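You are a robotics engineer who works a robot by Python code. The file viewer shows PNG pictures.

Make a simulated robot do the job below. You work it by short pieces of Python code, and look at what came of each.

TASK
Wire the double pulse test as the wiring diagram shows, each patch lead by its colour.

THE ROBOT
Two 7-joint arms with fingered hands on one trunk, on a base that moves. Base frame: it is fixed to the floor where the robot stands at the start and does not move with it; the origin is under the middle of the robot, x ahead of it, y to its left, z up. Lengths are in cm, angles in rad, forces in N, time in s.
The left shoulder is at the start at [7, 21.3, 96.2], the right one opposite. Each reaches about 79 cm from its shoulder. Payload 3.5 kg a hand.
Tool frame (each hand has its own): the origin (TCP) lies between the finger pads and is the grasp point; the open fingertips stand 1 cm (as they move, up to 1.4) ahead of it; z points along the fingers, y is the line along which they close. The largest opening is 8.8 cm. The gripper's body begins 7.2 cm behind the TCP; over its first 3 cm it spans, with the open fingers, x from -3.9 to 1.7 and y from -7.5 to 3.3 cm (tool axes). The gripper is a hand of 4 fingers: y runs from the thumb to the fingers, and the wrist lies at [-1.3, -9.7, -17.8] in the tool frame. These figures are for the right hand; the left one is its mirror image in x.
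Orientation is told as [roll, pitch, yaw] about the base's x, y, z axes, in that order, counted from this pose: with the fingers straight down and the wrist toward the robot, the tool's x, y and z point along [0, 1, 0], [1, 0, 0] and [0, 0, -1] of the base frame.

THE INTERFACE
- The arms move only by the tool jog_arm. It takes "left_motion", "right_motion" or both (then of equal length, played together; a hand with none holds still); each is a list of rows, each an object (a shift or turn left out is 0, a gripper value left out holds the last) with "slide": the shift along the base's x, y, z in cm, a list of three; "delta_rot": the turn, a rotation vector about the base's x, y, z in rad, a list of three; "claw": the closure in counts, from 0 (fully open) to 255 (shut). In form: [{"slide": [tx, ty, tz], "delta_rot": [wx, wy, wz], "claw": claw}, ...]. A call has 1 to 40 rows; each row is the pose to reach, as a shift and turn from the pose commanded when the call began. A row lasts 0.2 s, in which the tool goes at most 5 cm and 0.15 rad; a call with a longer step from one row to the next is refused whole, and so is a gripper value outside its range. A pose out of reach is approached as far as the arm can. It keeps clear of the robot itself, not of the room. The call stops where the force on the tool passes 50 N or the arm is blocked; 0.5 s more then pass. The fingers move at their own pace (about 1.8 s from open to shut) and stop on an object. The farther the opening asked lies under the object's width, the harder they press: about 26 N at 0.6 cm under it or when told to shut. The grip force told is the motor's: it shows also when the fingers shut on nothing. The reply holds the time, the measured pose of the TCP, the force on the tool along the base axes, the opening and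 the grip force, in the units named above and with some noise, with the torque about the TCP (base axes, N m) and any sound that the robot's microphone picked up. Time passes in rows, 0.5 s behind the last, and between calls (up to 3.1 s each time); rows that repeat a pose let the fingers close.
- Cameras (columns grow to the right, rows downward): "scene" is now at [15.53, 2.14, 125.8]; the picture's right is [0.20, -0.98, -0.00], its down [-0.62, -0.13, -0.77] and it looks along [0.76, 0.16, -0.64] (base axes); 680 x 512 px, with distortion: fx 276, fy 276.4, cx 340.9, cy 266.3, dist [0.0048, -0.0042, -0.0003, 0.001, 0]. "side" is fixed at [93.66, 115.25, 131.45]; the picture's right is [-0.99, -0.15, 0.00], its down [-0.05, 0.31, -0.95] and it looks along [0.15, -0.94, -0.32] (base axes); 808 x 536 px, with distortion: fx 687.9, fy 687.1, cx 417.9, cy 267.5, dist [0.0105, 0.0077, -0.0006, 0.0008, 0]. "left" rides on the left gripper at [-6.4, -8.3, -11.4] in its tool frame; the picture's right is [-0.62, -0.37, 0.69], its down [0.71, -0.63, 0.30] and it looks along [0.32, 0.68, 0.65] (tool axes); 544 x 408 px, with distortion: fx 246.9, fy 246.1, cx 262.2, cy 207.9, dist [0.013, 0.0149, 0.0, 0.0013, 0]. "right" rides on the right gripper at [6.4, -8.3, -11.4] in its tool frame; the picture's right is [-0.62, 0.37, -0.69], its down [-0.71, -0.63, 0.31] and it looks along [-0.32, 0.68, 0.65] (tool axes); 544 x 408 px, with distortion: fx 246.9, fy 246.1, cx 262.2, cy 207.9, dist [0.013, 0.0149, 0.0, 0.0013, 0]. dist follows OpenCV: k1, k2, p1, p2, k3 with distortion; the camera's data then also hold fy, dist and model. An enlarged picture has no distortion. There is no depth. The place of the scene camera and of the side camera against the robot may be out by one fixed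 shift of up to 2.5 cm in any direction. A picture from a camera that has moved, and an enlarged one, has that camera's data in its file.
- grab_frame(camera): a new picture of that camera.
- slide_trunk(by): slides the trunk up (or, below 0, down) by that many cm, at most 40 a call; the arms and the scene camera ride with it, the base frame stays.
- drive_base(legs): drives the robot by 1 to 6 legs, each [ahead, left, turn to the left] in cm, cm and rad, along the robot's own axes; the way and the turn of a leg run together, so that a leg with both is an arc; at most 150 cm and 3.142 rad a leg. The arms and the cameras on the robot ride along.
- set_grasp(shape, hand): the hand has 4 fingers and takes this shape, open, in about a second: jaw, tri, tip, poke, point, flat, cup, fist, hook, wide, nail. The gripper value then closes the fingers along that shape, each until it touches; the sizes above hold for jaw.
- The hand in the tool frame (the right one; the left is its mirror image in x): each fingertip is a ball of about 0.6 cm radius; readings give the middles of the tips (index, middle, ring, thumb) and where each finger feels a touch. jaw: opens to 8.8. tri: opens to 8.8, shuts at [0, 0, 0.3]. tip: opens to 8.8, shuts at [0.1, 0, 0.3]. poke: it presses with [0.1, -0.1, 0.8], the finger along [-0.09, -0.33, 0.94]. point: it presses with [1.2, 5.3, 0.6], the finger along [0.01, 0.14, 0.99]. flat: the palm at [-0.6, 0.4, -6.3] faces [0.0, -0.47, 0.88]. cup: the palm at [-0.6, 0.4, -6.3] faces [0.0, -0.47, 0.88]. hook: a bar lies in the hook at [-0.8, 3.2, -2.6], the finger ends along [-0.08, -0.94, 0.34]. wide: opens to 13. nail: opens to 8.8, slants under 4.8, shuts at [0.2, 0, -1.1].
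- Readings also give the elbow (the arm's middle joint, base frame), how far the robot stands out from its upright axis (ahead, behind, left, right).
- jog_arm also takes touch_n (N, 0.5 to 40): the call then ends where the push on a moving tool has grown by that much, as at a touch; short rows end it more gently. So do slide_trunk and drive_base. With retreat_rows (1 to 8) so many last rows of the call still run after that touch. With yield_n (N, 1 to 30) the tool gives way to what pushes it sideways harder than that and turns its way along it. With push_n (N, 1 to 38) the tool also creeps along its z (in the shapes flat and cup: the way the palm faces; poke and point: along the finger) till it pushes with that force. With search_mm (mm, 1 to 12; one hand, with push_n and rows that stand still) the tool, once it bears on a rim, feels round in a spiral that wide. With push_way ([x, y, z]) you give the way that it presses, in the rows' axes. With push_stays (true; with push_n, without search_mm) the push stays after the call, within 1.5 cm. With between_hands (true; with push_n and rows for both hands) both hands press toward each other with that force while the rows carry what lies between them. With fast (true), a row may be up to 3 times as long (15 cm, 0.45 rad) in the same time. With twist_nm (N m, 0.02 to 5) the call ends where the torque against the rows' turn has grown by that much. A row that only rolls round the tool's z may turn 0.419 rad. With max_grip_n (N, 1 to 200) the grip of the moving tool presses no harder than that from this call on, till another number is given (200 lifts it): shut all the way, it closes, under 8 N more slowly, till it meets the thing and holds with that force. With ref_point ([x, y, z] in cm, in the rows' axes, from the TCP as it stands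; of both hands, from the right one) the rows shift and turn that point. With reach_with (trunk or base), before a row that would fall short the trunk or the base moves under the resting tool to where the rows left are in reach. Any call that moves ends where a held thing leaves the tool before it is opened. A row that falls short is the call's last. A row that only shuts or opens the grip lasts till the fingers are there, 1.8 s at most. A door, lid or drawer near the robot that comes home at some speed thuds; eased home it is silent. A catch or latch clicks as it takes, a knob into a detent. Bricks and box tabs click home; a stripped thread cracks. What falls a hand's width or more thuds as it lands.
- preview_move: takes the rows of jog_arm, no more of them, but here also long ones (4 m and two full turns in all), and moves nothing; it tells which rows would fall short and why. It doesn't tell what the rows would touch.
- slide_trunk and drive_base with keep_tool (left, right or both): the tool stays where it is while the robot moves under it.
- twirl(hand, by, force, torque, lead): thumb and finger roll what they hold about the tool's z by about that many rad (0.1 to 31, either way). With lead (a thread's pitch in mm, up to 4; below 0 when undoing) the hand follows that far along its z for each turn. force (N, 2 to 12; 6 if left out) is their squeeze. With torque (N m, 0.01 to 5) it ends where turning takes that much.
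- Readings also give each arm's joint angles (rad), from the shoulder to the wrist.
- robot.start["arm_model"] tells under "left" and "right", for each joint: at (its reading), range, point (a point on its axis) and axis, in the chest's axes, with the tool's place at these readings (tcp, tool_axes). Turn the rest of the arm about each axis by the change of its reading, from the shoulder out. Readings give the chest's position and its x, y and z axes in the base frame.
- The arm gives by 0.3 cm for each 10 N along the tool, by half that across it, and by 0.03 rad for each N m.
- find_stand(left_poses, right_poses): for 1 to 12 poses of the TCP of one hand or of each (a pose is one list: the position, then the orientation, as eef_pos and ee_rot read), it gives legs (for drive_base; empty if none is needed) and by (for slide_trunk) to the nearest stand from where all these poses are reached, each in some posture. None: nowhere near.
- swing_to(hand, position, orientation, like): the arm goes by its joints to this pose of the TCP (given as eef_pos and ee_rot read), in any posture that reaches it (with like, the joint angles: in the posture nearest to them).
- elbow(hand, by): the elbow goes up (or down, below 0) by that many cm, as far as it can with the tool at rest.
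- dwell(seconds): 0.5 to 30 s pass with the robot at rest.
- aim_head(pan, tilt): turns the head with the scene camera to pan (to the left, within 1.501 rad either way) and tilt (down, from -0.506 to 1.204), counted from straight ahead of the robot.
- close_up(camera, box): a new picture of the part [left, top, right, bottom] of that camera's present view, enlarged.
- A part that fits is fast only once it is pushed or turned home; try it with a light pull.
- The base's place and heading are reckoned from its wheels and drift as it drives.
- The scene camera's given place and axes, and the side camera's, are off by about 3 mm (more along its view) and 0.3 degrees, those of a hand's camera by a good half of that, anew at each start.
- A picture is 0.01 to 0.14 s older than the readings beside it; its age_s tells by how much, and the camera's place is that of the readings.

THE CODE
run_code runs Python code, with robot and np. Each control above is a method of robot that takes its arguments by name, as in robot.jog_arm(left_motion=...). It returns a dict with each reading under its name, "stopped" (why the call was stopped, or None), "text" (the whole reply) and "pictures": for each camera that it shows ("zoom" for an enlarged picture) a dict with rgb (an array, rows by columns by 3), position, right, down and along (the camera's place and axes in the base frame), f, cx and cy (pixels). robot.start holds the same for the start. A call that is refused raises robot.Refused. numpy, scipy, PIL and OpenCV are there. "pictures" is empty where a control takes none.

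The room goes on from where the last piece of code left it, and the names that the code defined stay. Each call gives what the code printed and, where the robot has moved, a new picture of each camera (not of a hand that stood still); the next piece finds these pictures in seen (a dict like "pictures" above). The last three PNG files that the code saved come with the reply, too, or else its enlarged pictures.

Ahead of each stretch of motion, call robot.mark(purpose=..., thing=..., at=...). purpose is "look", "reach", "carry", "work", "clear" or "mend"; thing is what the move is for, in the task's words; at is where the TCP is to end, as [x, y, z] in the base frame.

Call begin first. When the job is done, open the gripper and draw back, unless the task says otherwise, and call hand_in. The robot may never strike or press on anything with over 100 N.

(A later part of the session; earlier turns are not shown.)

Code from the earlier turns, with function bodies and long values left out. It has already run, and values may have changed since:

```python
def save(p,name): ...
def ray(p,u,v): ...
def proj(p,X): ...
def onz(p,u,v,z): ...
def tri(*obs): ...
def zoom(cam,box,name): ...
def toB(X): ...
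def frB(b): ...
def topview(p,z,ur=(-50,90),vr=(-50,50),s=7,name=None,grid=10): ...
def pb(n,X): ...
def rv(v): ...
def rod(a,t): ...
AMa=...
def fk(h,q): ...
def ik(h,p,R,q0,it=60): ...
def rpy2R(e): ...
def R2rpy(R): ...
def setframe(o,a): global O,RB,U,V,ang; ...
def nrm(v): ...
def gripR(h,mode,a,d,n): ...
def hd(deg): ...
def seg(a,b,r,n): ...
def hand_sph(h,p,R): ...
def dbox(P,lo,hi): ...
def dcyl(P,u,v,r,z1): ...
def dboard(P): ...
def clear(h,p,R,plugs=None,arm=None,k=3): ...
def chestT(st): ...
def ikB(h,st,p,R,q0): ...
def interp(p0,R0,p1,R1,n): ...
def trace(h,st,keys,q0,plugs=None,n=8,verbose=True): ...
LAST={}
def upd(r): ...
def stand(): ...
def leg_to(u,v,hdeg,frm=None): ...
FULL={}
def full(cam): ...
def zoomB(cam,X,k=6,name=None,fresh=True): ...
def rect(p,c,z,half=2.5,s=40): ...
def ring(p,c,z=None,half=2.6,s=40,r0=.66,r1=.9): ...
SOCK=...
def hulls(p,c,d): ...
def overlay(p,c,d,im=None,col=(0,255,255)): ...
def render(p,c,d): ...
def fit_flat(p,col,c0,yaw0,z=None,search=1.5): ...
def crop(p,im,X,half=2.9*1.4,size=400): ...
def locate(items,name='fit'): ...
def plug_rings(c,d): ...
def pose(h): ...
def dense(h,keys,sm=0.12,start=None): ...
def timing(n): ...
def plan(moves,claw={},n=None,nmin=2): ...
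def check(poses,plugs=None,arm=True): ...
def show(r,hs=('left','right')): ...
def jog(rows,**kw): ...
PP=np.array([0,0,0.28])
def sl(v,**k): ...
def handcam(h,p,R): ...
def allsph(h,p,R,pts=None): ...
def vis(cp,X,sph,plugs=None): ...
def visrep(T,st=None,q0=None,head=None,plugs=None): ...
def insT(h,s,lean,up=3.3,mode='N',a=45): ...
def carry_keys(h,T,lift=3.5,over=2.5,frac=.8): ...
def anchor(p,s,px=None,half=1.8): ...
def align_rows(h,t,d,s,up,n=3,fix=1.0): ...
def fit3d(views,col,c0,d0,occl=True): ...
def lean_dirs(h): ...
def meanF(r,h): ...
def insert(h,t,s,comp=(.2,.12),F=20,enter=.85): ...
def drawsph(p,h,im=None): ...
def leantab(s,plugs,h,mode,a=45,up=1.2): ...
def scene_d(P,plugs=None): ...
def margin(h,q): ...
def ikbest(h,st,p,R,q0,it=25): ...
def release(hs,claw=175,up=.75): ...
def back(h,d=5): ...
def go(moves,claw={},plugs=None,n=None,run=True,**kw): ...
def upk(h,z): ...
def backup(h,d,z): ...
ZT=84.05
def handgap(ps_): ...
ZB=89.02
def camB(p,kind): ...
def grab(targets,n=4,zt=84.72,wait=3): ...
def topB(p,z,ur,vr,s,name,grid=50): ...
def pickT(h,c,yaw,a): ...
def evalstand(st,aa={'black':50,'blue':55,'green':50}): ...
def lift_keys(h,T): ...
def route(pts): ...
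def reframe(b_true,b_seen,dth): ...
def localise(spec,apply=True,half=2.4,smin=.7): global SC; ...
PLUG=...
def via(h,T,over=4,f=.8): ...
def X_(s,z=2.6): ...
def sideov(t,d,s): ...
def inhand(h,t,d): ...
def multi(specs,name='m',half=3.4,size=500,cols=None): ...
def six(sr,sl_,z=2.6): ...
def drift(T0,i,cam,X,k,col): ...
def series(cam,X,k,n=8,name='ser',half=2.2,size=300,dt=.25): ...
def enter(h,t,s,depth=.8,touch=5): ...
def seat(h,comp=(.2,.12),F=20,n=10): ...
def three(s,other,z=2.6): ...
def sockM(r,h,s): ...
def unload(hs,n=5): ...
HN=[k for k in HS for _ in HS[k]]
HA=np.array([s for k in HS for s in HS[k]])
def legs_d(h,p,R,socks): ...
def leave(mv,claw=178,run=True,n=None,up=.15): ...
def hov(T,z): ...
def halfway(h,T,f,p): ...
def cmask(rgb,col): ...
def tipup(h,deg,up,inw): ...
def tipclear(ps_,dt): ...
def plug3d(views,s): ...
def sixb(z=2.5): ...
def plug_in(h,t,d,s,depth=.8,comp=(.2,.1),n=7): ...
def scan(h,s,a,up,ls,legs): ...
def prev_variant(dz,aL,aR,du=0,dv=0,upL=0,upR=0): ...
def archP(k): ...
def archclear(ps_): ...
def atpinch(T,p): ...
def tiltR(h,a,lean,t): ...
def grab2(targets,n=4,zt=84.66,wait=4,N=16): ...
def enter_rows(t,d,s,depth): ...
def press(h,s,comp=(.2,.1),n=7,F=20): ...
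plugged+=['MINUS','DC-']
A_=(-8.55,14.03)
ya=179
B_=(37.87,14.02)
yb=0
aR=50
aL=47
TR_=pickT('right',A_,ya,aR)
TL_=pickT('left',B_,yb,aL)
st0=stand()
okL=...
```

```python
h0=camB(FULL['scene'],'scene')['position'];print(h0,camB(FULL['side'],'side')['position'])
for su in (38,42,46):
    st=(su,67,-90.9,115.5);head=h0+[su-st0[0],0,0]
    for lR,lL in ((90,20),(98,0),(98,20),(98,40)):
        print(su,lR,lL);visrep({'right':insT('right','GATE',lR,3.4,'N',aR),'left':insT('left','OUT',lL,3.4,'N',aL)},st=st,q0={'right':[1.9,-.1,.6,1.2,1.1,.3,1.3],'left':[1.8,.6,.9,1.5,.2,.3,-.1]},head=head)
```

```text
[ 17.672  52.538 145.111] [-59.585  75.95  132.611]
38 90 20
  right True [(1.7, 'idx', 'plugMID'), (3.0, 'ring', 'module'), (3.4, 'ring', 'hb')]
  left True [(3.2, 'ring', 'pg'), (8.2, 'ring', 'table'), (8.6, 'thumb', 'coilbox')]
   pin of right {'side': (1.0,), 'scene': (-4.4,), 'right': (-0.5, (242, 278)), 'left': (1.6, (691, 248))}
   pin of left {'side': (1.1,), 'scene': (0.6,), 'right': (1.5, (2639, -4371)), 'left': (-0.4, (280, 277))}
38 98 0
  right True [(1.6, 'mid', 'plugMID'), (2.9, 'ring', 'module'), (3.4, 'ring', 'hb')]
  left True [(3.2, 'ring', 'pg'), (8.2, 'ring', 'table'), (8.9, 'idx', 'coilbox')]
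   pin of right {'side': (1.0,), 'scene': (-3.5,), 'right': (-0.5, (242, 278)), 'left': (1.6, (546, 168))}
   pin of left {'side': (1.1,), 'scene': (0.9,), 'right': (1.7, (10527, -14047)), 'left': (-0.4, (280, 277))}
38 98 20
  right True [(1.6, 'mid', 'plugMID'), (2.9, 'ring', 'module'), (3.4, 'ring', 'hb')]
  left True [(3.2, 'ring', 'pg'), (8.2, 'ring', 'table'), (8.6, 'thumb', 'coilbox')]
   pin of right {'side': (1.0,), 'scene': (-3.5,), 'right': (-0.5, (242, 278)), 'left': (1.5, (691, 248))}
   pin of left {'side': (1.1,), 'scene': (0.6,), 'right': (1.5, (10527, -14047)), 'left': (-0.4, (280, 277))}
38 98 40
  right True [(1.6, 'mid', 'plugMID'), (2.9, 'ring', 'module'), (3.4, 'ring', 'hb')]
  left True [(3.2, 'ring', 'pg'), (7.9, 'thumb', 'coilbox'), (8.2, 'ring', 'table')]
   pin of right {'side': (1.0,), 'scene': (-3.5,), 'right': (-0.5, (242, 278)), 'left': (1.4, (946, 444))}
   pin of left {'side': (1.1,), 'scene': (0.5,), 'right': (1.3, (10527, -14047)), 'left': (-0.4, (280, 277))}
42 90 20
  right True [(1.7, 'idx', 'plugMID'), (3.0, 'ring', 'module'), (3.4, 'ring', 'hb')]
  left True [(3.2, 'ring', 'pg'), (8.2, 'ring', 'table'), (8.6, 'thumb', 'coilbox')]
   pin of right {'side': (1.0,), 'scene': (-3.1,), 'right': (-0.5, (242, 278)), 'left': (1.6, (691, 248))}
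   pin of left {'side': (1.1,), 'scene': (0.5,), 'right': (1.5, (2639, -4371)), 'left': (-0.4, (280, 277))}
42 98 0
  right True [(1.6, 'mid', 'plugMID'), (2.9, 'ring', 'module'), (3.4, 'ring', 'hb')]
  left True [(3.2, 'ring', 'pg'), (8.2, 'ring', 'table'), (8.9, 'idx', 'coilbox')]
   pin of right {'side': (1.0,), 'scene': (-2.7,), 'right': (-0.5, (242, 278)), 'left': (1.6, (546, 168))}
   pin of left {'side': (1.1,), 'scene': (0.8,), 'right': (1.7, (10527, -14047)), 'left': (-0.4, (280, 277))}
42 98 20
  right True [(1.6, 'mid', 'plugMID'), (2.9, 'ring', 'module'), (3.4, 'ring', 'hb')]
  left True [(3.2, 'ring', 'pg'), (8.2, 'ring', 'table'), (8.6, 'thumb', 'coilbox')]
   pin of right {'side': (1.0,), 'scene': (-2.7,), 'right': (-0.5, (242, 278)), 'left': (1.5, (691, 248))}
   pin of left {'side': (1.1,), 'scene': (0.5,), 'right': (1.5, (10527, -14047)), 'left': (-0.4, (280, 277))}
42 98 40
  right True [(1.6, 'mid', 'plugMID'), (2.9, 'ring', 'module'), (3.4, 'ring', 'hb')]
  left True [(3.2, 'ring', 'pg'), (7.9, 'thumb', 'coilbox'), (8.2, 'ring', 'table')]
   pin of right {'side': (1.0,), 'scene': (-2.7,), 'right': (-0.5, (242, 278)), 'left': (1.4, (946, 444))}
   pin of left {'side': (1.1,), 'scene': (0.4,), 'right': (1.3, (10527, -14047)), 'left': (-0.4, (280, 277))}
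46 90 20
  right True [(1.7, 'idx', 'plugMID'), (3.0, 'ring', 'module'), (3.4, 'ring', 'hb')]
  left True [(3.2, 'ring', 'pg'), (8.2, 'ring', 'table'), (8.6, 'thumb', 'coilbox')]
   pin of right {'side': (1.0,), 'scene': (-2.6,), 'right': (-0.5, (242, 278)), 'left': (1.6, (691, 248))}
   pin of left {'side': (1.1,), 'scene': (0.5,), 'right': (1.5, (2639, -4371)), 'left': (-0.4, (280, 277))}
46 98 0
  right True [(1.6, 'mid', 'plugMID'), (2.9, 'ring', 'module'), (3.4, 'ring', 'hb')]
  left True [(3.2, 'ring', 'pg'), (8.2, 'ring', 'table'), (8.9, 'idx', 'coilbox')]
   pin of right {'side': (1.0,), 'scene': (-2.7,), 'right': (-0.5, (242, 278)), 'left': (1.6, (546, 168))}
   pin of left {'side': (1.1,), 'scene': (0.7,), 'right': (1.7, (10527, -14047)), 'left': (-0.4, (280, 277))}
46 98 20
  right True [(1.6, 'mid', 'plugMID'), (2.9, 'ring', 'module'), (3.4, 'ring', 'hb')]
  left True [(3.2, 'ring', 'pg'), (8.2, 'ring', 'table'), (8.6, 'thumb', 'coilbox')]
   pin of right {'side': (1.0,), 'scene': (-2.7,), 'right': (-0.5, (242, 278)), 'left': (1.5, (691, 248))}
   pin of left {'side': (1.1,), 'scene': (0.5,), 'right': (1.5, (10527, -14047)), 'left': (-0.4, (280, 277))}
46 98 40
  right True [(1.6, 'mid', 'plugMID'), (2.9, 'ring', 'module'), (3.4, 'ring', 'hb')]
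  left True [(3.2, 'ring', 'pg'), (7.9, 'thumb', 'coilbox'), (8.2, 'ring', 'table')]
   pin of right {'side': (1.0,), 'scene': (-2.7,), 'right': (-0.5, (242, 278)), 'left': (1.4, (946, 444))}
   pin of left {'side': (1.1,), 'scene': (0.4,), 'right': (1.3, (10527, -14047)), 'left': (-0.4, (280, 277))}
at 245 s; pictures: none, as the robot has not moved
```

```python
def off(h,yaw,d,z): p_,R_=pose(h);return (p_+hd(yaw)*d+[0,0,z],R_)
def pickT2(h,c,yaw,a,dv=.2,roll=3,behind=.05):
    n=nrm([0,np.tan(np.radians(roll)),1]);R_=gripR(h,'N',a,hd(yaw),n);g=np.array([c[0],c[1]+dv,84.68])-behind*hd(yaw);return (g-R_@PP,R_),g
TR_,gR=pickT2('right',A_,ya,aR,behind=.0);TL_,gL=pickT2('left',B_,yb,aL,behind=.3)
mv={'right':[off('right',110,1.8,3.0),halfway('right',TR_,.1,(-11,6,99)),halfway('right',TR_,.55,(-9.5,14.5,98)),(TR_[0]+[0,1.2,6],TR_[1]),(TR_[0]+[0,.4,2.2],TR_[1])],
    'left':[off('left',55,2.5,2.8),halfway('left',TL_,.1,(9,8,97.5)),halfway('left',TL_,.65,(27,16.5,97)),(TL_[0]+[-1,1.5,6],TL_[1]),(TL_[0]+[0,.4,2.2],TL_[1])]}
rows,ps_=plan(mv,n=22);archclear(ps_)
for i in range(9): print(i,ps_['right'][i][0].round(1),clear('right',*ps_['right'][i],k=2),legs_d('right',*ps_['right'][i],['PLUS','MINUS']),'|',ps_['left'][i][0].round(1),clear('left',*ps_['left'][i],k=2),legs_d('left',*ps_['left'][i],['HIGH','DC-']))
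leave(mv,claw=190,run=False,n=22)
print(clear('right',*TR_),clear('left',*TL_))
print([ (n_,np.round(x,1).tolist()) for n_,x in zip(HN,HA) if n_ in('idx','mid','ring','cam')])
```

```text
right arches {'red': (1.6, 'ring', 0), 'yellow': (23.4, 'palm', 21), 'blue': (19.6, 'palm', 21)}
left arches {'red': (5.5, 'thumb', 0), 'yellow': (4.6, 'palm', 1), 'blue': (0.7, 'palm', 0)}
0 [-11.5   0.8  91.7] [(0.2, 'ring', 'caps'), (1.0, 'idx', 'plugMINUS')] {'PLUS': (1.5, 'ring'), 'MINUS': (1.1, 'idx')} | [ 5.5  0.8 91.2] [(0.7, 'ring', 'plugHIGH'), (0.9, 'idx', 'plugDC-')] {'HIGH': (0.7, 'palm'), 'DC-': (1.3, 'idx')}
1 [-11.8   2.1  93.8] [(0.8, 'ring', 'caps'), (1.9, 'idx', 'plugMINUS')] {'PLUS': (2.2, 'mid'), 'MINUS': (1.5, 'idx')} | [ 6.4  2.3 93. ] [(1.4, 'thumb', 'module'), (1.7, 'ring', 'plugHIGH')] {'HIGH': (1.5, 'mid'), 'DC-': (2.2, 'idx')}
2 [-11.4   3.9  96.3] [(3.0, 'thumb', 'caps'), (4.4, 'idx', 'plugMINUS')] {'PLUS': (3.6, 'mid'), 'MINUS': (2.4, 'idx')} | [ 7.5  4.6 95. ] [(3.0, 'ring', 'module'), (3.5, 'ring', 'plugHIGH')] {'HIGH': (3.0, 'mid'), 'DC-': (4.1, 'idx')}
3 [-11.1   5.7  98.5] [(5.2, 'thumb', 'caps'), (7.0, 'idx', 'plugMINUS')] {'PLUS': (5.3, 'mid'), 'MINUS': (3.8, 'idx')} | [ 8.6  7.  96.7] [(4.8, 'ring', 'module'), (6.3, 'ring', 'plugHIGH')] {'HIGH': (4.7, 'mid'), 'DC-': (6.5, 'idx')}
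4 [-10.8   7.   98.9] [(5.6, 'thumb', 'caps'), (8.0, 'idx', 'plugMINUS')] {'PLUS': (6.4, 'mid'), 'MINUS': (4.9, 'idx')} | [10.2  8.5 97.5] [(5.9, 'idx', 'module'), (7.9, 'mid', 'plugHIGH')] {'HIGH': (5.8, 'mid'), 'DC-': (8.6, 'idx')}
5 [-10.6   8.1  98.8] [(5.5, 'thumb', 'caps'), (8.6, 'idx', 'plugMINUS')] {'PLUS': (7.4, 'mid'), 'MINUS': (5.8, 'idx')} | [12.1  9.5 97.4] [(5.9, 'idx', 'module'), (8.4, 'idx', 'plugHIGH')] {'HIGH': (6.6, 'idx'), 'DC-': (10.5, 'idx')}
6 [-10.4   9.2  98.6] [(5.6, 'thumb', 'caps'), (9.2, 'idx', 'plugMINUS')] {'PLUS': (8.4, 'mid'), 'MINUS': (6.7, 'idx')} | [14.  10.4 97.4] [(5.9, 'idx', 'module'), (8.8, 'idx', 'hb')] {'HIGH': (7.5, 'idx'), 'DC-': (12.4, 'idx')}
7 [-10.3  10.2  98.5] [(5.6, 'idx', 'caps'), (9.9, 'idx', 'plugMINUS')] {'PLUS': (9.5, 'mid'), 'MINUS': (7.6, 'idx')} | [15.9 11.3 97.3] [(6.0, 'idx', 'module'), (8.7, 'idx', 'hb')] {'HIGH': (8.7, 'idx'), 'DC-': (14.3, 'idx')}
8 [-10.1  11.3  98.4] [(5.6, 'idx', 'caps'), (10.0, 'idx', 'capbox')] {'PLUS': (10.5, 'mid'), 'MINUS': (8.6, 'idx')} | [17.9 12.2 97.3] [(6.4, 'idx', 'module'), (8.7, 'idx', 'hb')] {'HIGH': (10.1, 'idx'), 'DC-': (16.2, 'idx')}
right 22 rows; ik ok [(0.2, 'ring', 'caps', 0), (1.0, 'idx', 'plugMINUS', 0), (1.2, 'mid', 'capbox', 21), (1.2, 'ring', 'plugPLUS', 0)] q [ 1.94 -0.18  0.36  1.76  1.2   0.37  0.05] elbow [  3.  32. 124.]
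left 22 rows; ik ok [(0.7, 'ring', 'plugHIGH', 0), (0.9, 'idx', 'plugDC-', 0), (1.2, 'mid', 'coilbox', 21), (1.2, 'thumb', 'module', 0)] q [ 1.99 -0.38  0.35  1.73  1.13  0.18  0.16] elbow [ 27.  34. 124.]
hand gap 8.5
['every row is in reach']
[(0.7, 'idx', 'table'), (0.7, 'mid', 'capbox'), (1.3, 'idx', 'hb')] [(0.7, 'idx', 'table'), (0.7, 'mid', 'coilbox'), (1.7, 'mid', 'coil')]
[('idx', [0.2, 1.9, -1.0, 0.7]), ('idx', [0.3, 2.2, -1.9, 0.7]), ('idx', [0.4, 2.4, -2.8, 0.7]), ('idx', [0.4, 2.4, -2.8, 0.8]), ('idx', [0.5, 2.3, -3.9, 0.8]), ('idx', [0.6, 2.2, -4.9, 0.8]), ('idx', [0.7, 2.1, -6.0, 0.8]), ('mid', [-0.9, 2.7, -2.6, 0.8]), ('mid', [-0.9, 1.6, -2.6, 0.8]), ('mid', [-0.8, 0.6, -2.6, 0.8]), ('mid', [-0.8, 0.6, -2.6, 0.6]), ('mid', [-0.8, -0.3, -4.2, 0.6]), ('mid', [-0.9, 2.7, -2.6, 0.8]), ('mid', [-1.0, 2.6, -4.4, 0.8]), ('mid', [-1.0, 2.4, -6.3, 0.8]), ('ring', [-2.6, 2.4, -3.1, 0.8]), ('ring', [-2.4, 1.3, -3.2, 0.8]), ('ring', [-2.3, 0.3, -3.3, 0.8]), ('ring', [-2.3, 0.3, -3.3, 0.6]), ('ring', [-2.1, -0.6, -5.0, 0.6]), ('ring', [-2.6, 2.4, -3.1, 0.9]), ('ring', [-2.8, 2.2, -4.8, 0.9]), ('ring', [-2.9, 2.0, -6.5, 0.9]), ('cam', [6.7, -9.0, -12.1, 1.6]), ('cam', [5.5, -8.4, -12.0, 0.8]), ('cam', [3.8, -7.4, -12.2, 0.8]), ('cam', [2.0, -6.5, -12.5, 0.8])]
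at 245 s; pictures: scene, side
```

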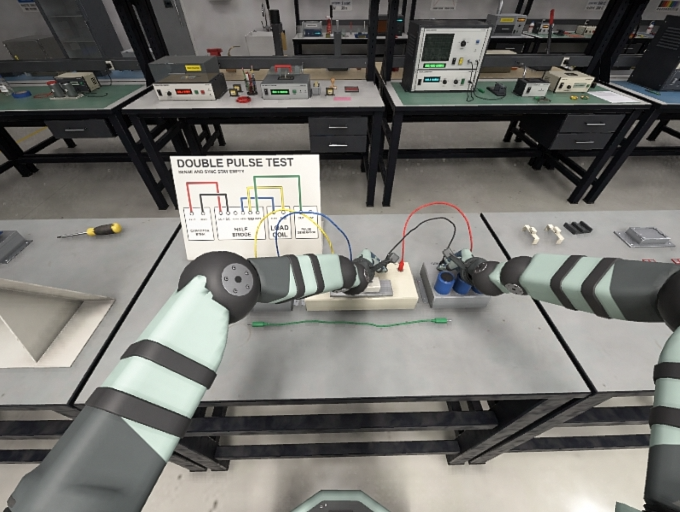

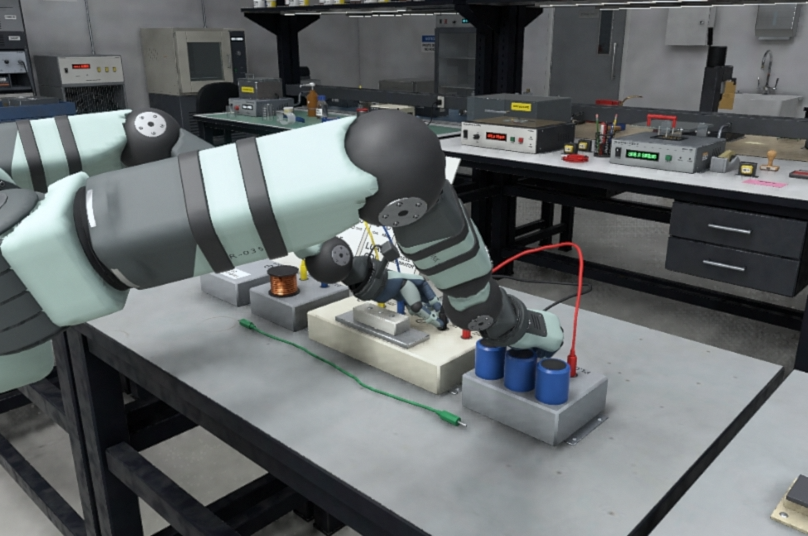

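```python
mv={'right':[off('right',125,.7,3.2),halfway('right',TR_,.1,(-11,5.5,99.5)),halfway('right',TR_,.55,(-9.5,14.5,98)),(TR_[0]+[0,1.2,6],TR_[1]),(TR_[0]+[0,.4,2.2],TR_[1])],
    'left':[off('left',58,2.2,3.0),halfway('left',TL_,.1,(9,8,97.5)),halfway('left',TL_,.65,(27,16.5,97)),(TL_[0]+[-1,1.5,6],TL_[1]),(TL_[0]+[0,.4,2.2],TL_[1])]}
robot.mark(purpose='reach',thing='green patch lead (both plugs), after letting go of the black one',at=[float(x) for x in frB(TR_[0])])
r=leave(mv,claw=188,n=22)
T=multi([('right',[A_[0],A_[1],85.2],4),('side',[A_[0],A_[1],85.2],9),('left',[B_[0],B_[1],85.2],4),('scene',[B_[0],B_[1],85.2],8)])
print(LAST['right_fingertips'],LAST['left_fingertips'])
```

```text
right 22 rows; ik ok [(0.6, 'ring', 'caps', 0), (1.0, 'idx', 'plugMINUS', 0), (1.2, 'mid', 'capbox', 21), (1.2, 'ring', 'plugPLUS', 0)] q [ 1.94 -0.18  0.36  1.76  1.2   0.37  0.05] elbow [  3.  32. 124.]
left 22 rows; ik ok [(0.8, 'idx', 'plugDC-', 0), (0.8, 'ring', 'plugHIGH', 0), (1.2, 'mid', 'coilbox', 21), (1.3, 'thumb', 'module', 0)] q [ 1.99 -0.38  0.35  1.73  1.13  0.18  0.16] elbow [ 27.  34. 124.]
hand gap 8.6
['every row is in reach']
stopped: None t 250.6
right [-8.392 14.729 87.09 ] F [ 0.652 -0.393 -0.1  ] w 2.51 g 0.1 tips [-0.01, 1.81, 0.33] [-0.04, -1.96, 0.16] elbow [  3.  33. 124.] q [1.957, -0.211, 0.351, 1.758, 1.196, 0.346, 0.061]
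left [37.329 14.682 87.19 ] F [-0.454  0.289 -0.6  ] w 2.43 g 0.0 tips [0.01, 1.77, 0.3] [0.0, -1.74, 0.25] elbow [ 29.  33. 124.] q [1.974, -0.286, 0.435, 1.744, 1.232, 0.246, 0.129]
  > left joints allow a turn about the tool's z of: [3.491, 0.0]
  > right joints allow a turn about the tool's z of: [0.0, -4.014]
[[-0.01, 1.81, 0.33], [-0.7, -0.26, -4.05], [-2.11, -0.61, -4.7], [-0.04, -1.96, 0.16]] [[0.01, 1.77, 0.3], [0.68, -0.47, -3.95], [2.1, -0.63, -4.63], [0.0, -1.74, 0.25]]
at 251 s; pictures: scene, right, left, side, m.png
```

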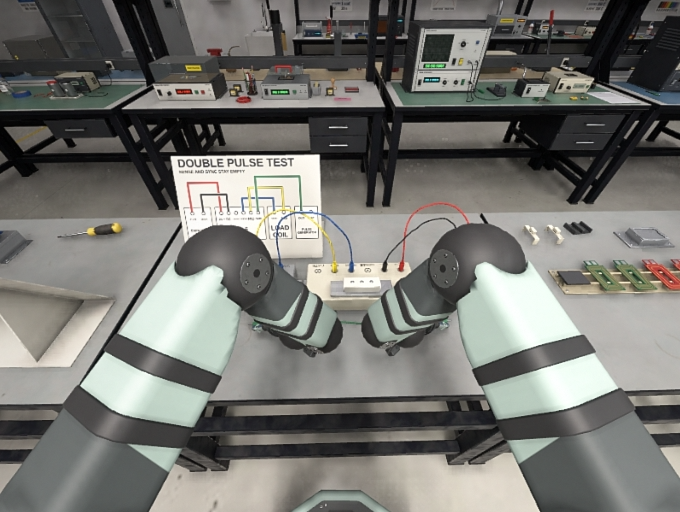

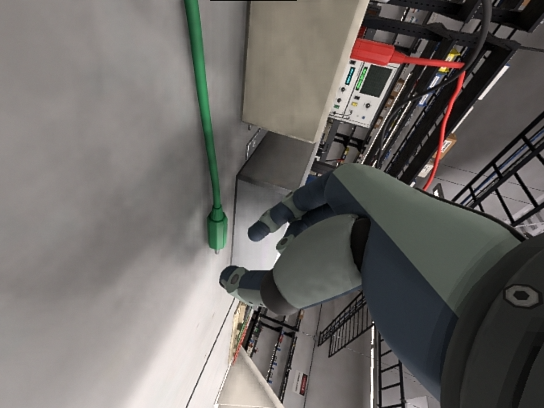

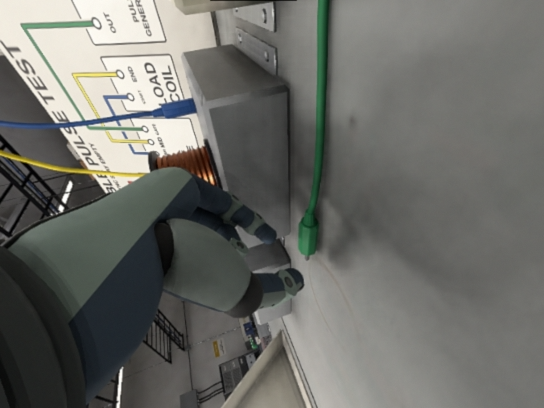

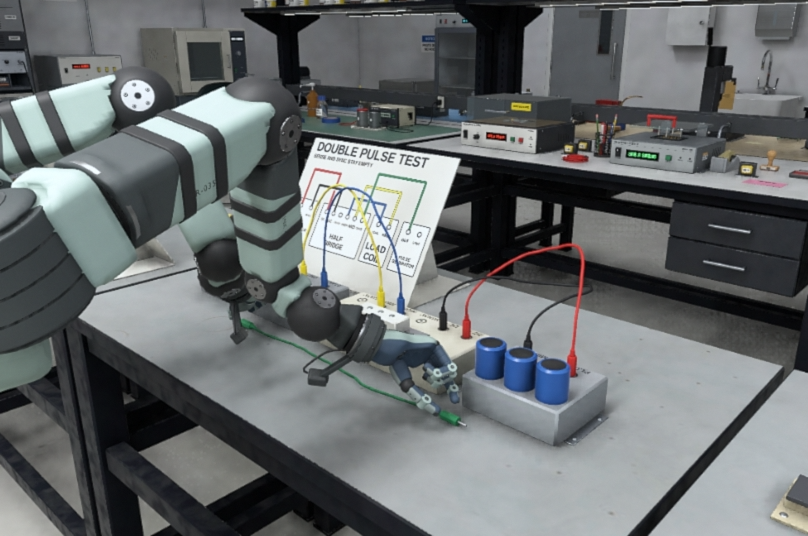

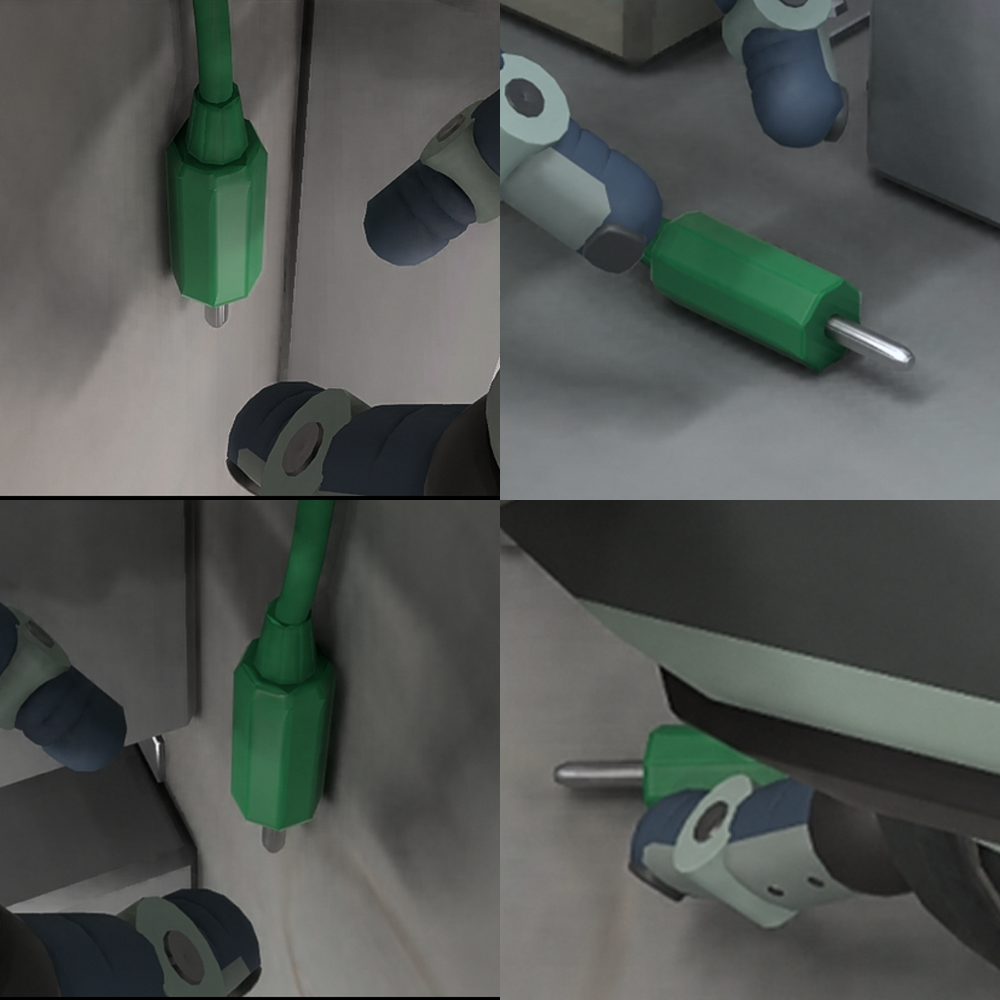

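```python
r=grab2({'right':(gR[:2]+[0,-.05],TR_[1]),'left':(gL[:2]+[0,-.08],TL_[1])},n=4,zt=84.68,wait=5,N=8)
T=multi([('right',[A_[0],A_[1],84.65],4),('side',[A_[0],A_[1],84.65],9),('left',[B_[0],B_[1],84.65],4),('scene',[B_[0],B_[1],84.65],8)])
```

```text
right 4 rows; ik ok [(0.7, 'idx', 'table', 3), (0.7, 'mid', 'capbox', 3), (1.2, 'idx', 'hb', 3), (2.3, 'ring', 'caps', 3)] q [ 1.88 -0.21  0.32  1.69  1.17  0.37  0.05] elbow [  3.  32. 122.]
left 4 rows; ik ok [(0.6, 'mid', 'coilbox', 3), (0.7, 'idx', 'table', 3), (1.6, 'mid', 'coil', 3), (5.1, 'palm', 'hb', 3)] q [ 1.89 -0.31  0.4   1.65  1.22  0.25  0.11] elbow [ 29.  32. 122.]
stopped: None t 252.8
right [-8.39  14.213 84.98 ] F [0.685 0.247 2.6  ] w 2.2 g 0.1 tips [-0.01, 1.81, 0.33] [-0.11, -1.82, 0.28] elbow [  3.  32. 122.] q [1.885, -0.216, 0.325, 1.684, 1.173, 0.358, 0.049]
left [37.451 14.067 84.97 ] F [-1.802 -0.065  3.6  ] w 2.23 g 0.0 tips [0.01, 1.77, 0.3] [0.16, -1.81, 0.25] elbow [ 29.  32. 122.] q [1.897, -0.298, 0.394, 1.667, 1.213, 0.264, 0.117]
  > left_touch: [-, -, -, [-0.25, -2.07, 1.01]]
  > right_touch: [-, -, -, [0.21, -2.13, 1.02]]
  > left joints allow a turn about the tool's z of: [2.967, -0.175]
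  > right joints allow a turn about the tool's z of: [0.175, -2.967]
right corr [ 0.033 -0.017  0.   ]
left corr [-0.052  0.05   0.   ]
stopped: None t 255.2
right [-8.301 14.277 84.85 ] F [-0.474 -0.711  0.6  ] w 0.97 g 4.1 tips [-0.01, 1.2, 0.27] [-0.13, -0.94, 0.21] elbow [  3.  32. 122.] q [1.885, -0.218, 0.325, 1.688, 1.175, 0.361, 0.054]
left [37.507 14.144 84.71 ] F [ 0.188 -0.604  2.4  ] w 0.4 g 7.9 tips [-0.08, 0.82, 0.38] [0.1, -1.24, 0.25] elbow [ 29.  32. 122.] q [1.895, -0.3, 0.393, 1.67, 1.216, 0.265, 0.126]
  > left_mean force: [-0.25, -0.27, 2.58]
  > left_touch: [[-0.05, 0.58, 0.48], -, -, [0.04, -0.8, 0.28]]
  > right_mean force: [-0.07, 0.14, 0.57]
  > right_touch: [[0.02, 0.76, 0.37], -, -, [-0.05, -0.53, 0.39]]
  > left joints allow a turn about the tool's z of: [2.967, 0.0]
  > right joints allow a turn about the tool's z of: [0.175, -2.967]
right pinch [-8.515 14.272 84.669]
left pinch [37.712 14.134 84.52 ]
at 255 s; pictures: scene, right, left, side, m.png
```

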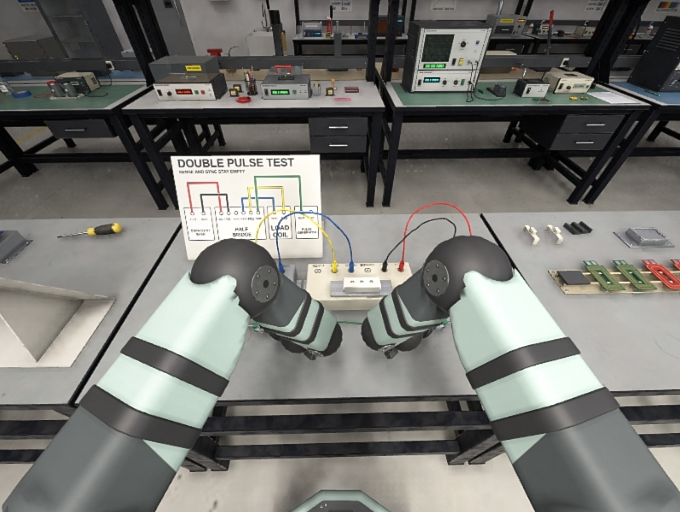

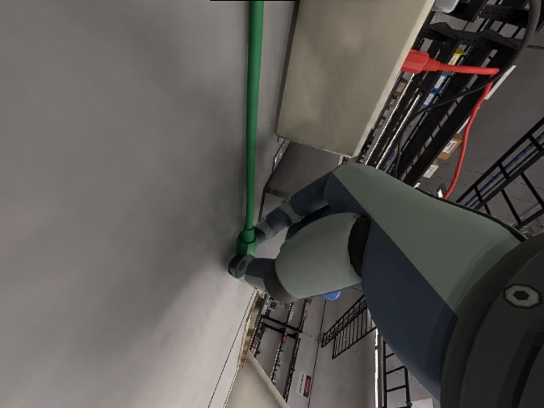

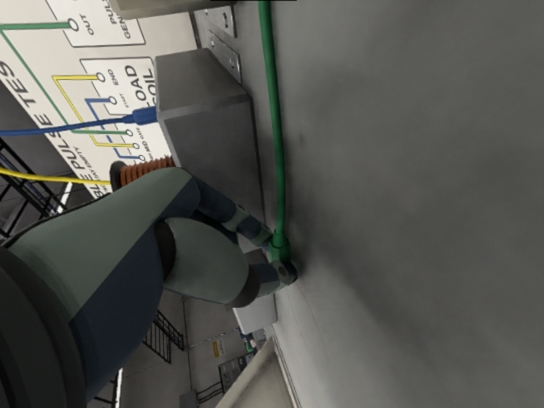

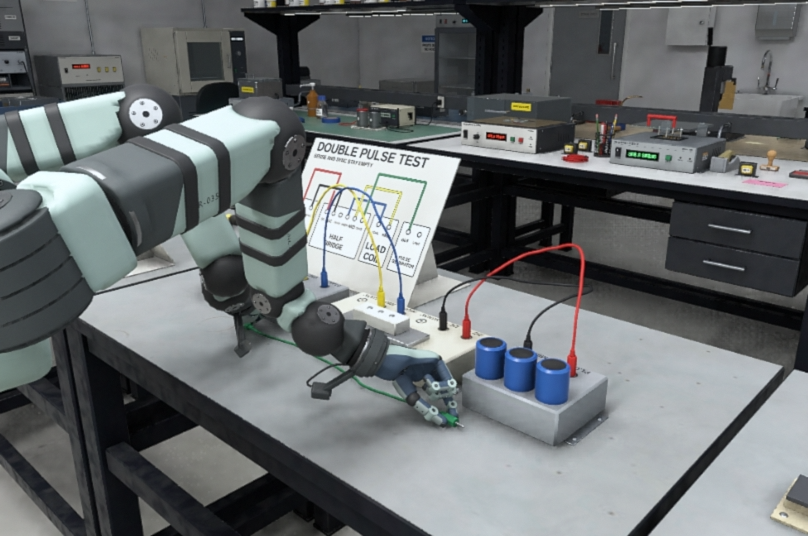

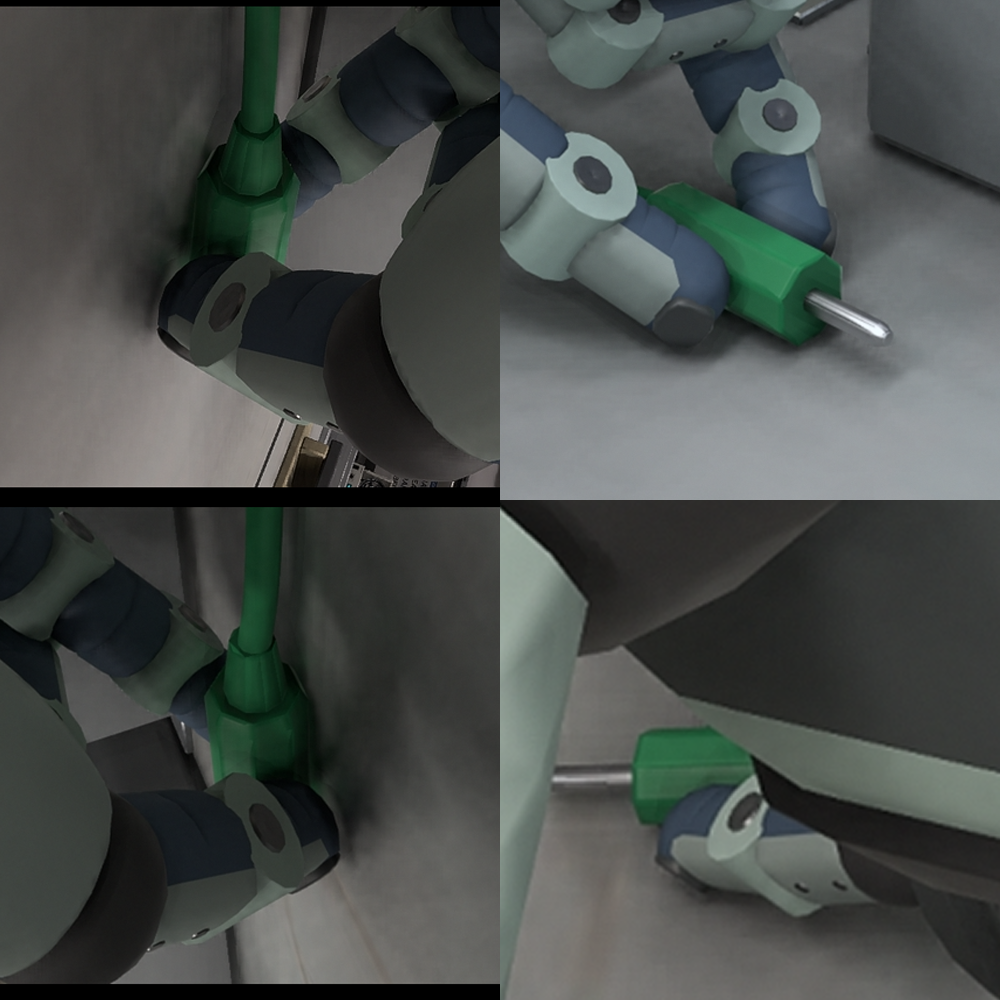

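```python
dt={'right':pose('right')[1].T@hd(ya),'left':pose('left')[1].T@hd(yb)}
IR=insT('right','GATE',97,4.2,'N',aR);IL=insT('left','OUT',-10,4.2,'N',aL)
du=23.7
CR=atpinch(IR,(SOCK['GATE']-du,14,97));CL=atpinch(IL,(SOCK['OUT']-du+1,14,97))
mv={'right':[halfway('right',IR,.05,(-8,15,88.5)),halfway('right',IR,.45,(-5,16.5,95.5)),CR],
    'left':[halfway('left',IL,.05,(37,15,88.5)),halfway('left',IL,.45,(33,17,95.5)),CL]}
rows,ps_=plan(mv,n=18);tipclear(ps_,dt);archclear(ps_);print(handgap(ps_))
print([round(float(np.linalg.norm(a[0]-b[0])),1) for a,b in zip(ps_['left'],ps_['right'])])
go(mv,n=18,run=False)
# what the hands pass during the step
for s_ in range(0,25,4):
    P={h:[(T_[0]+[s_,0,0],T_[1])] for h,T_ in(('right',CR),('left',CL))};print(s_,clear('right',*P['right'][0],k=2),clear('left',*P['left'][0],k=2))
print(leg_to(st0[0]+du,67,-90))
```

```text
right pin tip [(2.1, 'table'), (4.6, 'capbox'), (5.8, 'caps')]
left pin tip [(1.7, 'table'), (4.3, 'coilbox'), (6.5, 'coil')]
right arches {'red': (12.0, 'palm', 0), 'yellow': (20.3, 'cam', 11), 'blue': (18.2, 'cam', 12)}
left arches {'red': (29.8, 'idx', 17), 'yellow': (10.2, 'palm', 17), 'blue': (9.7, 'mid', 17)}
[13.  13.4 13.9 13.5 13.4 13.6 13.9 14.4 15.  15.6 16.2 16.9 17.6 18.3 19.  19.7 20.1 20.3]
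[45.5, 44.8, 43.7, 42.7, 41.6, 40.5, 39.4, 38.3, 37.2, 36.1, 35.0, 33.9, 32.8, 31.7, 30.6, 29.5, 28.8, 28.4]
right 18 rows; ik ok [(1.1, 'mid', 'capbox', 0), (1.7, 'idx', 'hb', 0), (2.3, 'idx', 'table', 0), (2.7, 'mid', 'caps', 0)] q [2.2  0.04 0.74 2.   1.37 0.24 1.91] elbow [ -3.  35. 131.]
left 18 rows; ik ok [(0.9, 'mid', 'coilbox', 0), (1.9, 'idx', 'table', 0), (1.9, 'mid', 'coil', 0), (5.6, 'palm', 'hb', 0)] q [ 2.11  0.83  0.68  1.91  0.07 -0.05 -0.38] elbow [ 60.  40. 125.]
['every row is in reach']
0 [(8.7, 'idx', 'caps'), (9.3, 'idx', 'hb')] [(5.3, 'ring', 'coil'), (7.8, 'ring', 'coilbox')]
4 [(8.7, 'thumb', 'module'), (9.3, 'idx', 'hb')] [(4.1, 'ring', 'coil'), (7.8, 'ring', 'coilbox')]
8 [(8.1, 'idx', 'module'), (9.3, 'idx', 'hb')] [(4.5, 'ring', 'coil'), (7.8, 'ring', 'coilbox')]
12 [(7.9, 'idx', 'module'), (9.3, 'idx', 'hb')] [(5.7, 'idx', 'coil'), (7.9, 'ring', 'coilbox')]
16 [(7.9, 'idx', 'module'), (9.3, 'idx', 'hb')] [(7.8, 'ring', 'pg'), (7.9, 'idx', 'coil')]
20 [(8.0, 'idx', 'module'), (9.3, 'idx', 'hb')] [(7.8, 'ring', 'pg'), (10.0, 'idx', 'coilbox')]
24 [(9.3, 'idx', 'hb'), (9.3, 'idx', 'module')] [(7.8, 'ring', 'pg'), (12.5, 'idx', 'coilbox')]
[-0.14, 23.71, 0.0163]
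at 255 s; pictures: scene, side
```

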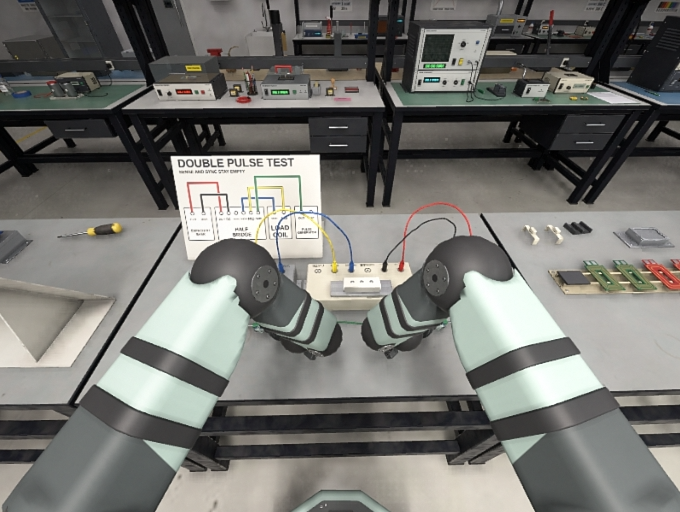

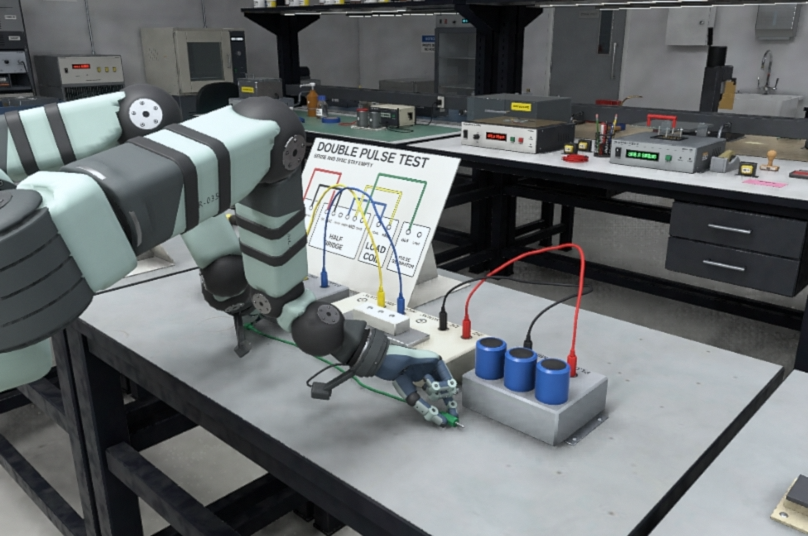

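```python
robot.mark(purpose='carry',thing='green patch lead to GATE and OUT',at=[float(x) for x in frB(IR[0])])
r=go(mv,n=18)
```

```text
right 18 rows; ik ok [(1.1, 'mid', 'capbox', 0), (1.7, 'idx', 'hb', 0), (2.3, 'idx', 'table', 0), (2.7, 'mid', 'caps', 0)] q [2.2  0.04 0.74 2.   1.37 0.24 1.91] elbow [ -3.  35. 131.]
left 18 rows; ik ok [(0.9, 'mid', 'coilbox', 0), (1.9, 'idx', 'table', 0), (1.9, 'mid', 'coil', 0), (5.6, 'palm', 'hb', 0)] q [ 2.11  0.83  0.68  1.91  0.07 -0.05 -0.38] elbow [ 60.  40. 125.]
['every row is in reach']
stopped: None t 259.9
right [-0.458 14.182 97.28 ] F [-0.347 -0.373 -0.2  ] w 0.97 g 3.8 tips [-0.01, 1.2, 0.27] [0.03, -1.0, 0.19] elbow [  0.  37. 133.] q [2.286, -0.072, 0.635, 2.014, 1.227, 0.176, 1.946]
left [27.908 14.11  97.23 ] F [ 0.315 -0.266  0.2  ] w 0.74 g 3.4 tips [-0.08, 0.82, 0.38] [0.14, -1.19, 0.18] elbow [ 60.  40. 125.] q [2.136, 0.852, 0.66, 1.932, 0.068, -0.04, -0.379]
  > left_touch: [[-0.08, 0.48, 0.26], -, -, [0.1, -0.66, 0.29]]
  > right_touch: [[0.01, 0.66, 0.25], -, -, [-0.05, -0.47, 0.24]]
  > left joints allow a turn about the tool's z of: [1.92, -4.538]
  > right joints allow a turn about the tool's z of: [2.269, -1.222]
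at 260 s; pictures: scene, right, left, side
```

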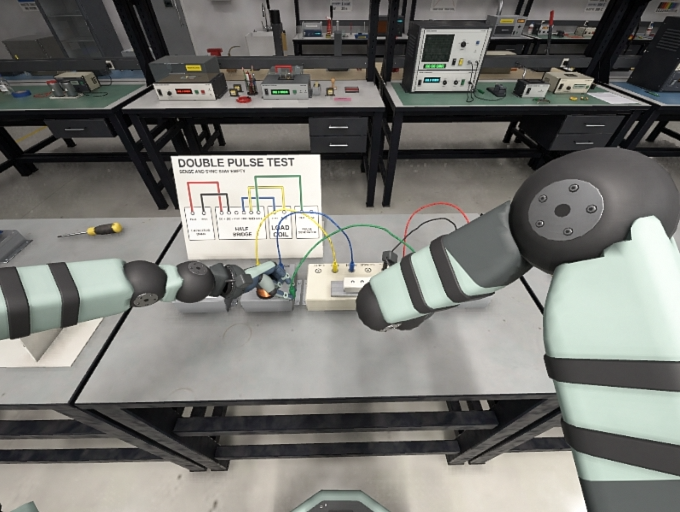

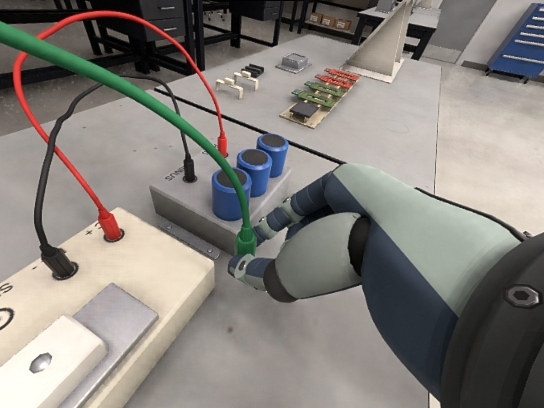

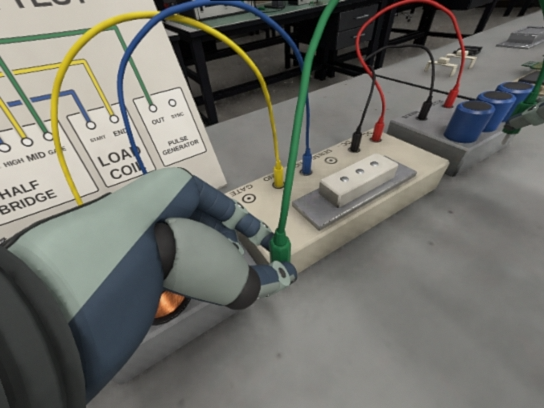

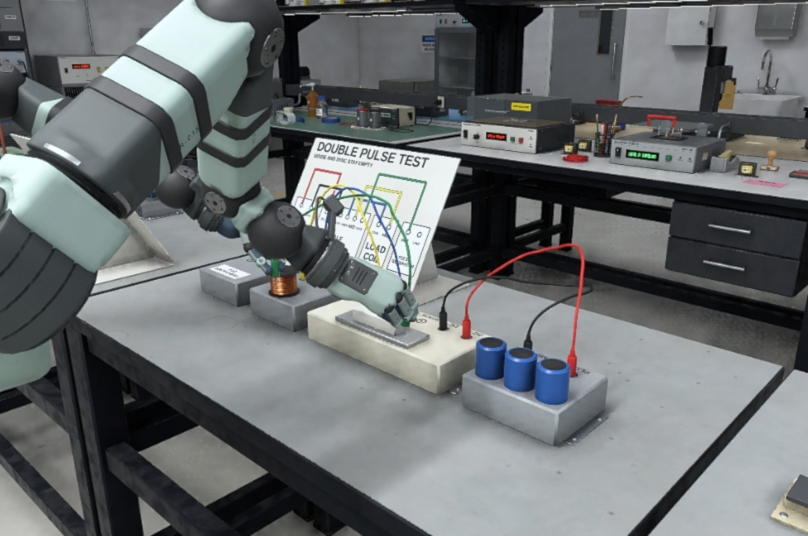

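```python
fs=camB(full('scene'),'scene');fd=camB(full('side'),'side')
for px in ((113,298),(68,367),(43,362),(5,283)): print(px,onz(fs,px[0],px[1],ZT).round(1))
q1=zoomB('scene',[85,18,90],3,name='z1');q2=zoomB('side',[85,18,95],4,name='z2')
```

```text
(113, 298) [80.1  4.4 84. ]
(68, 367) [79.6 24.1 84. ]
(43, 362) [86.2 22.8 84. ]
(5, 283) [114.8  -1.7  84. ]
at 260 s; pictures: z1.png, z2.png
```

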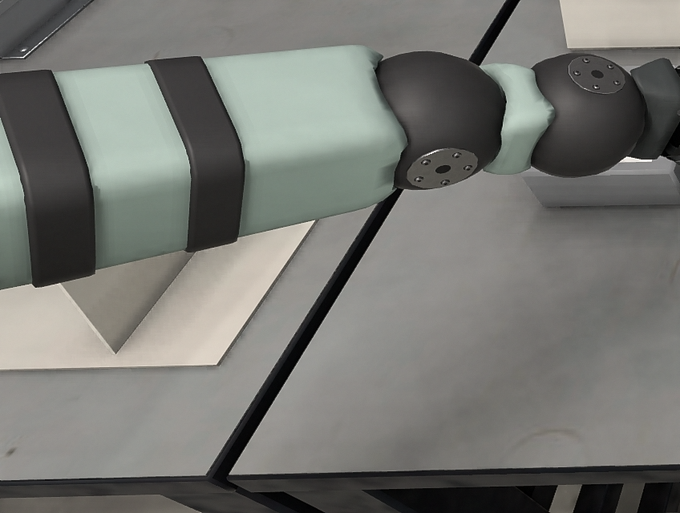

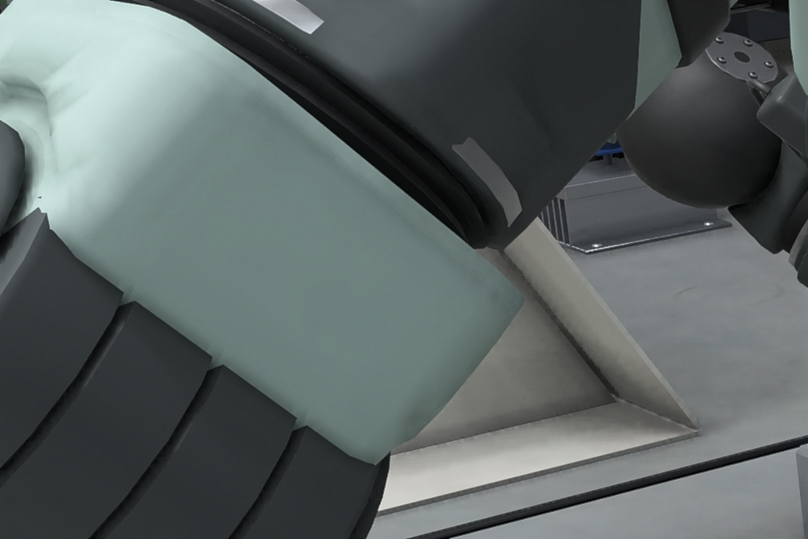

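```python
def ray(p,u,v):
    X=onz(p,u,v,ZT) if True else None;d=nrm(X-p['position']);return p['position'],d
def onu(p,px,u0): o_,d=ray(p,*px);return o_+d*(u0-o_[0])/d[0]
print(onu(fd,(90,153),80),onu(fd,(174,262),80),onu(q2,(697,430),80),onu(q2,(540,217),80),onu(fd,(62,147),92))
top=onu(fd,(90,153),80);bot=np.array([80,4.4,84.3])
SP=np.array([bot+(top-bot)*a+[b,0,0] for a in np.linspace(0,1.05,25) for b in np.linspace(0,15,10)]+[ [86.2,22.8,84.3]+(top+[6,0,0]-[86.2,22.8,84.3])*a for a in np.linspace(0,1,20)])
def standclear(st,p_,R_,q0):
    q,ok,arm=ikB('left',st,p_,R_,q0);e=np.array(seg(arm[5],arm[4],4.5,5)+seg(arm[4],arm[3],5,10)+seg(arm[3],arm[1],6,8));c,r_=hand_sph('left',p_,R_);c=np.vstack([c,e[:,:3]]);r_=np.r_[r_,e[:,3]]
    return ok,round(float((np.linalg.norm(c[:,None]-SP[None],axis=2).min(1)-r_).min()),1),arm[3].round(0),arm[5].round(0),q
q=np.array(LAST['left_joint angles']);st=(42,67,-90,115.5)
for p_ in ((51.4,14,97),(50.4,7,96),(50.4,0,93.2),(50.4,0,90.4),(53,5,98)):
    o=standclear(st,*atpinch(IL,p_),q);q=o[-1];print(p_,o[:-1])
```

```text
Traceback (most recent call last):
  File "code133", line 2, in ray
    X=onz(p,u,v,ZT) if True else None;d=nrm(X-p['position']);return p['position'],d
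      ~~~^^^^^^^^^^
  File "code2", line 21, in onz
    o,d=ray(p,u,v); return o+d*(z-o[2])/d[2]
        ~~~^^^^^^^
  File "code133", line 2, in ray
    X=onz(p,u,v,ZT) if True else None;d=nrm(X-p['position']);return p['position'],d
      ~~~^^^^^^^^^^
  File "code2", line 21, in onz
    o,d=ray(p,u,v); return o+d*(z-o[2])/d[2]
        ~~~^^^^^^^
RecursionError: maximum recursion depth exceeded
at 260 s; pictures: none, as the robot has not moved
```

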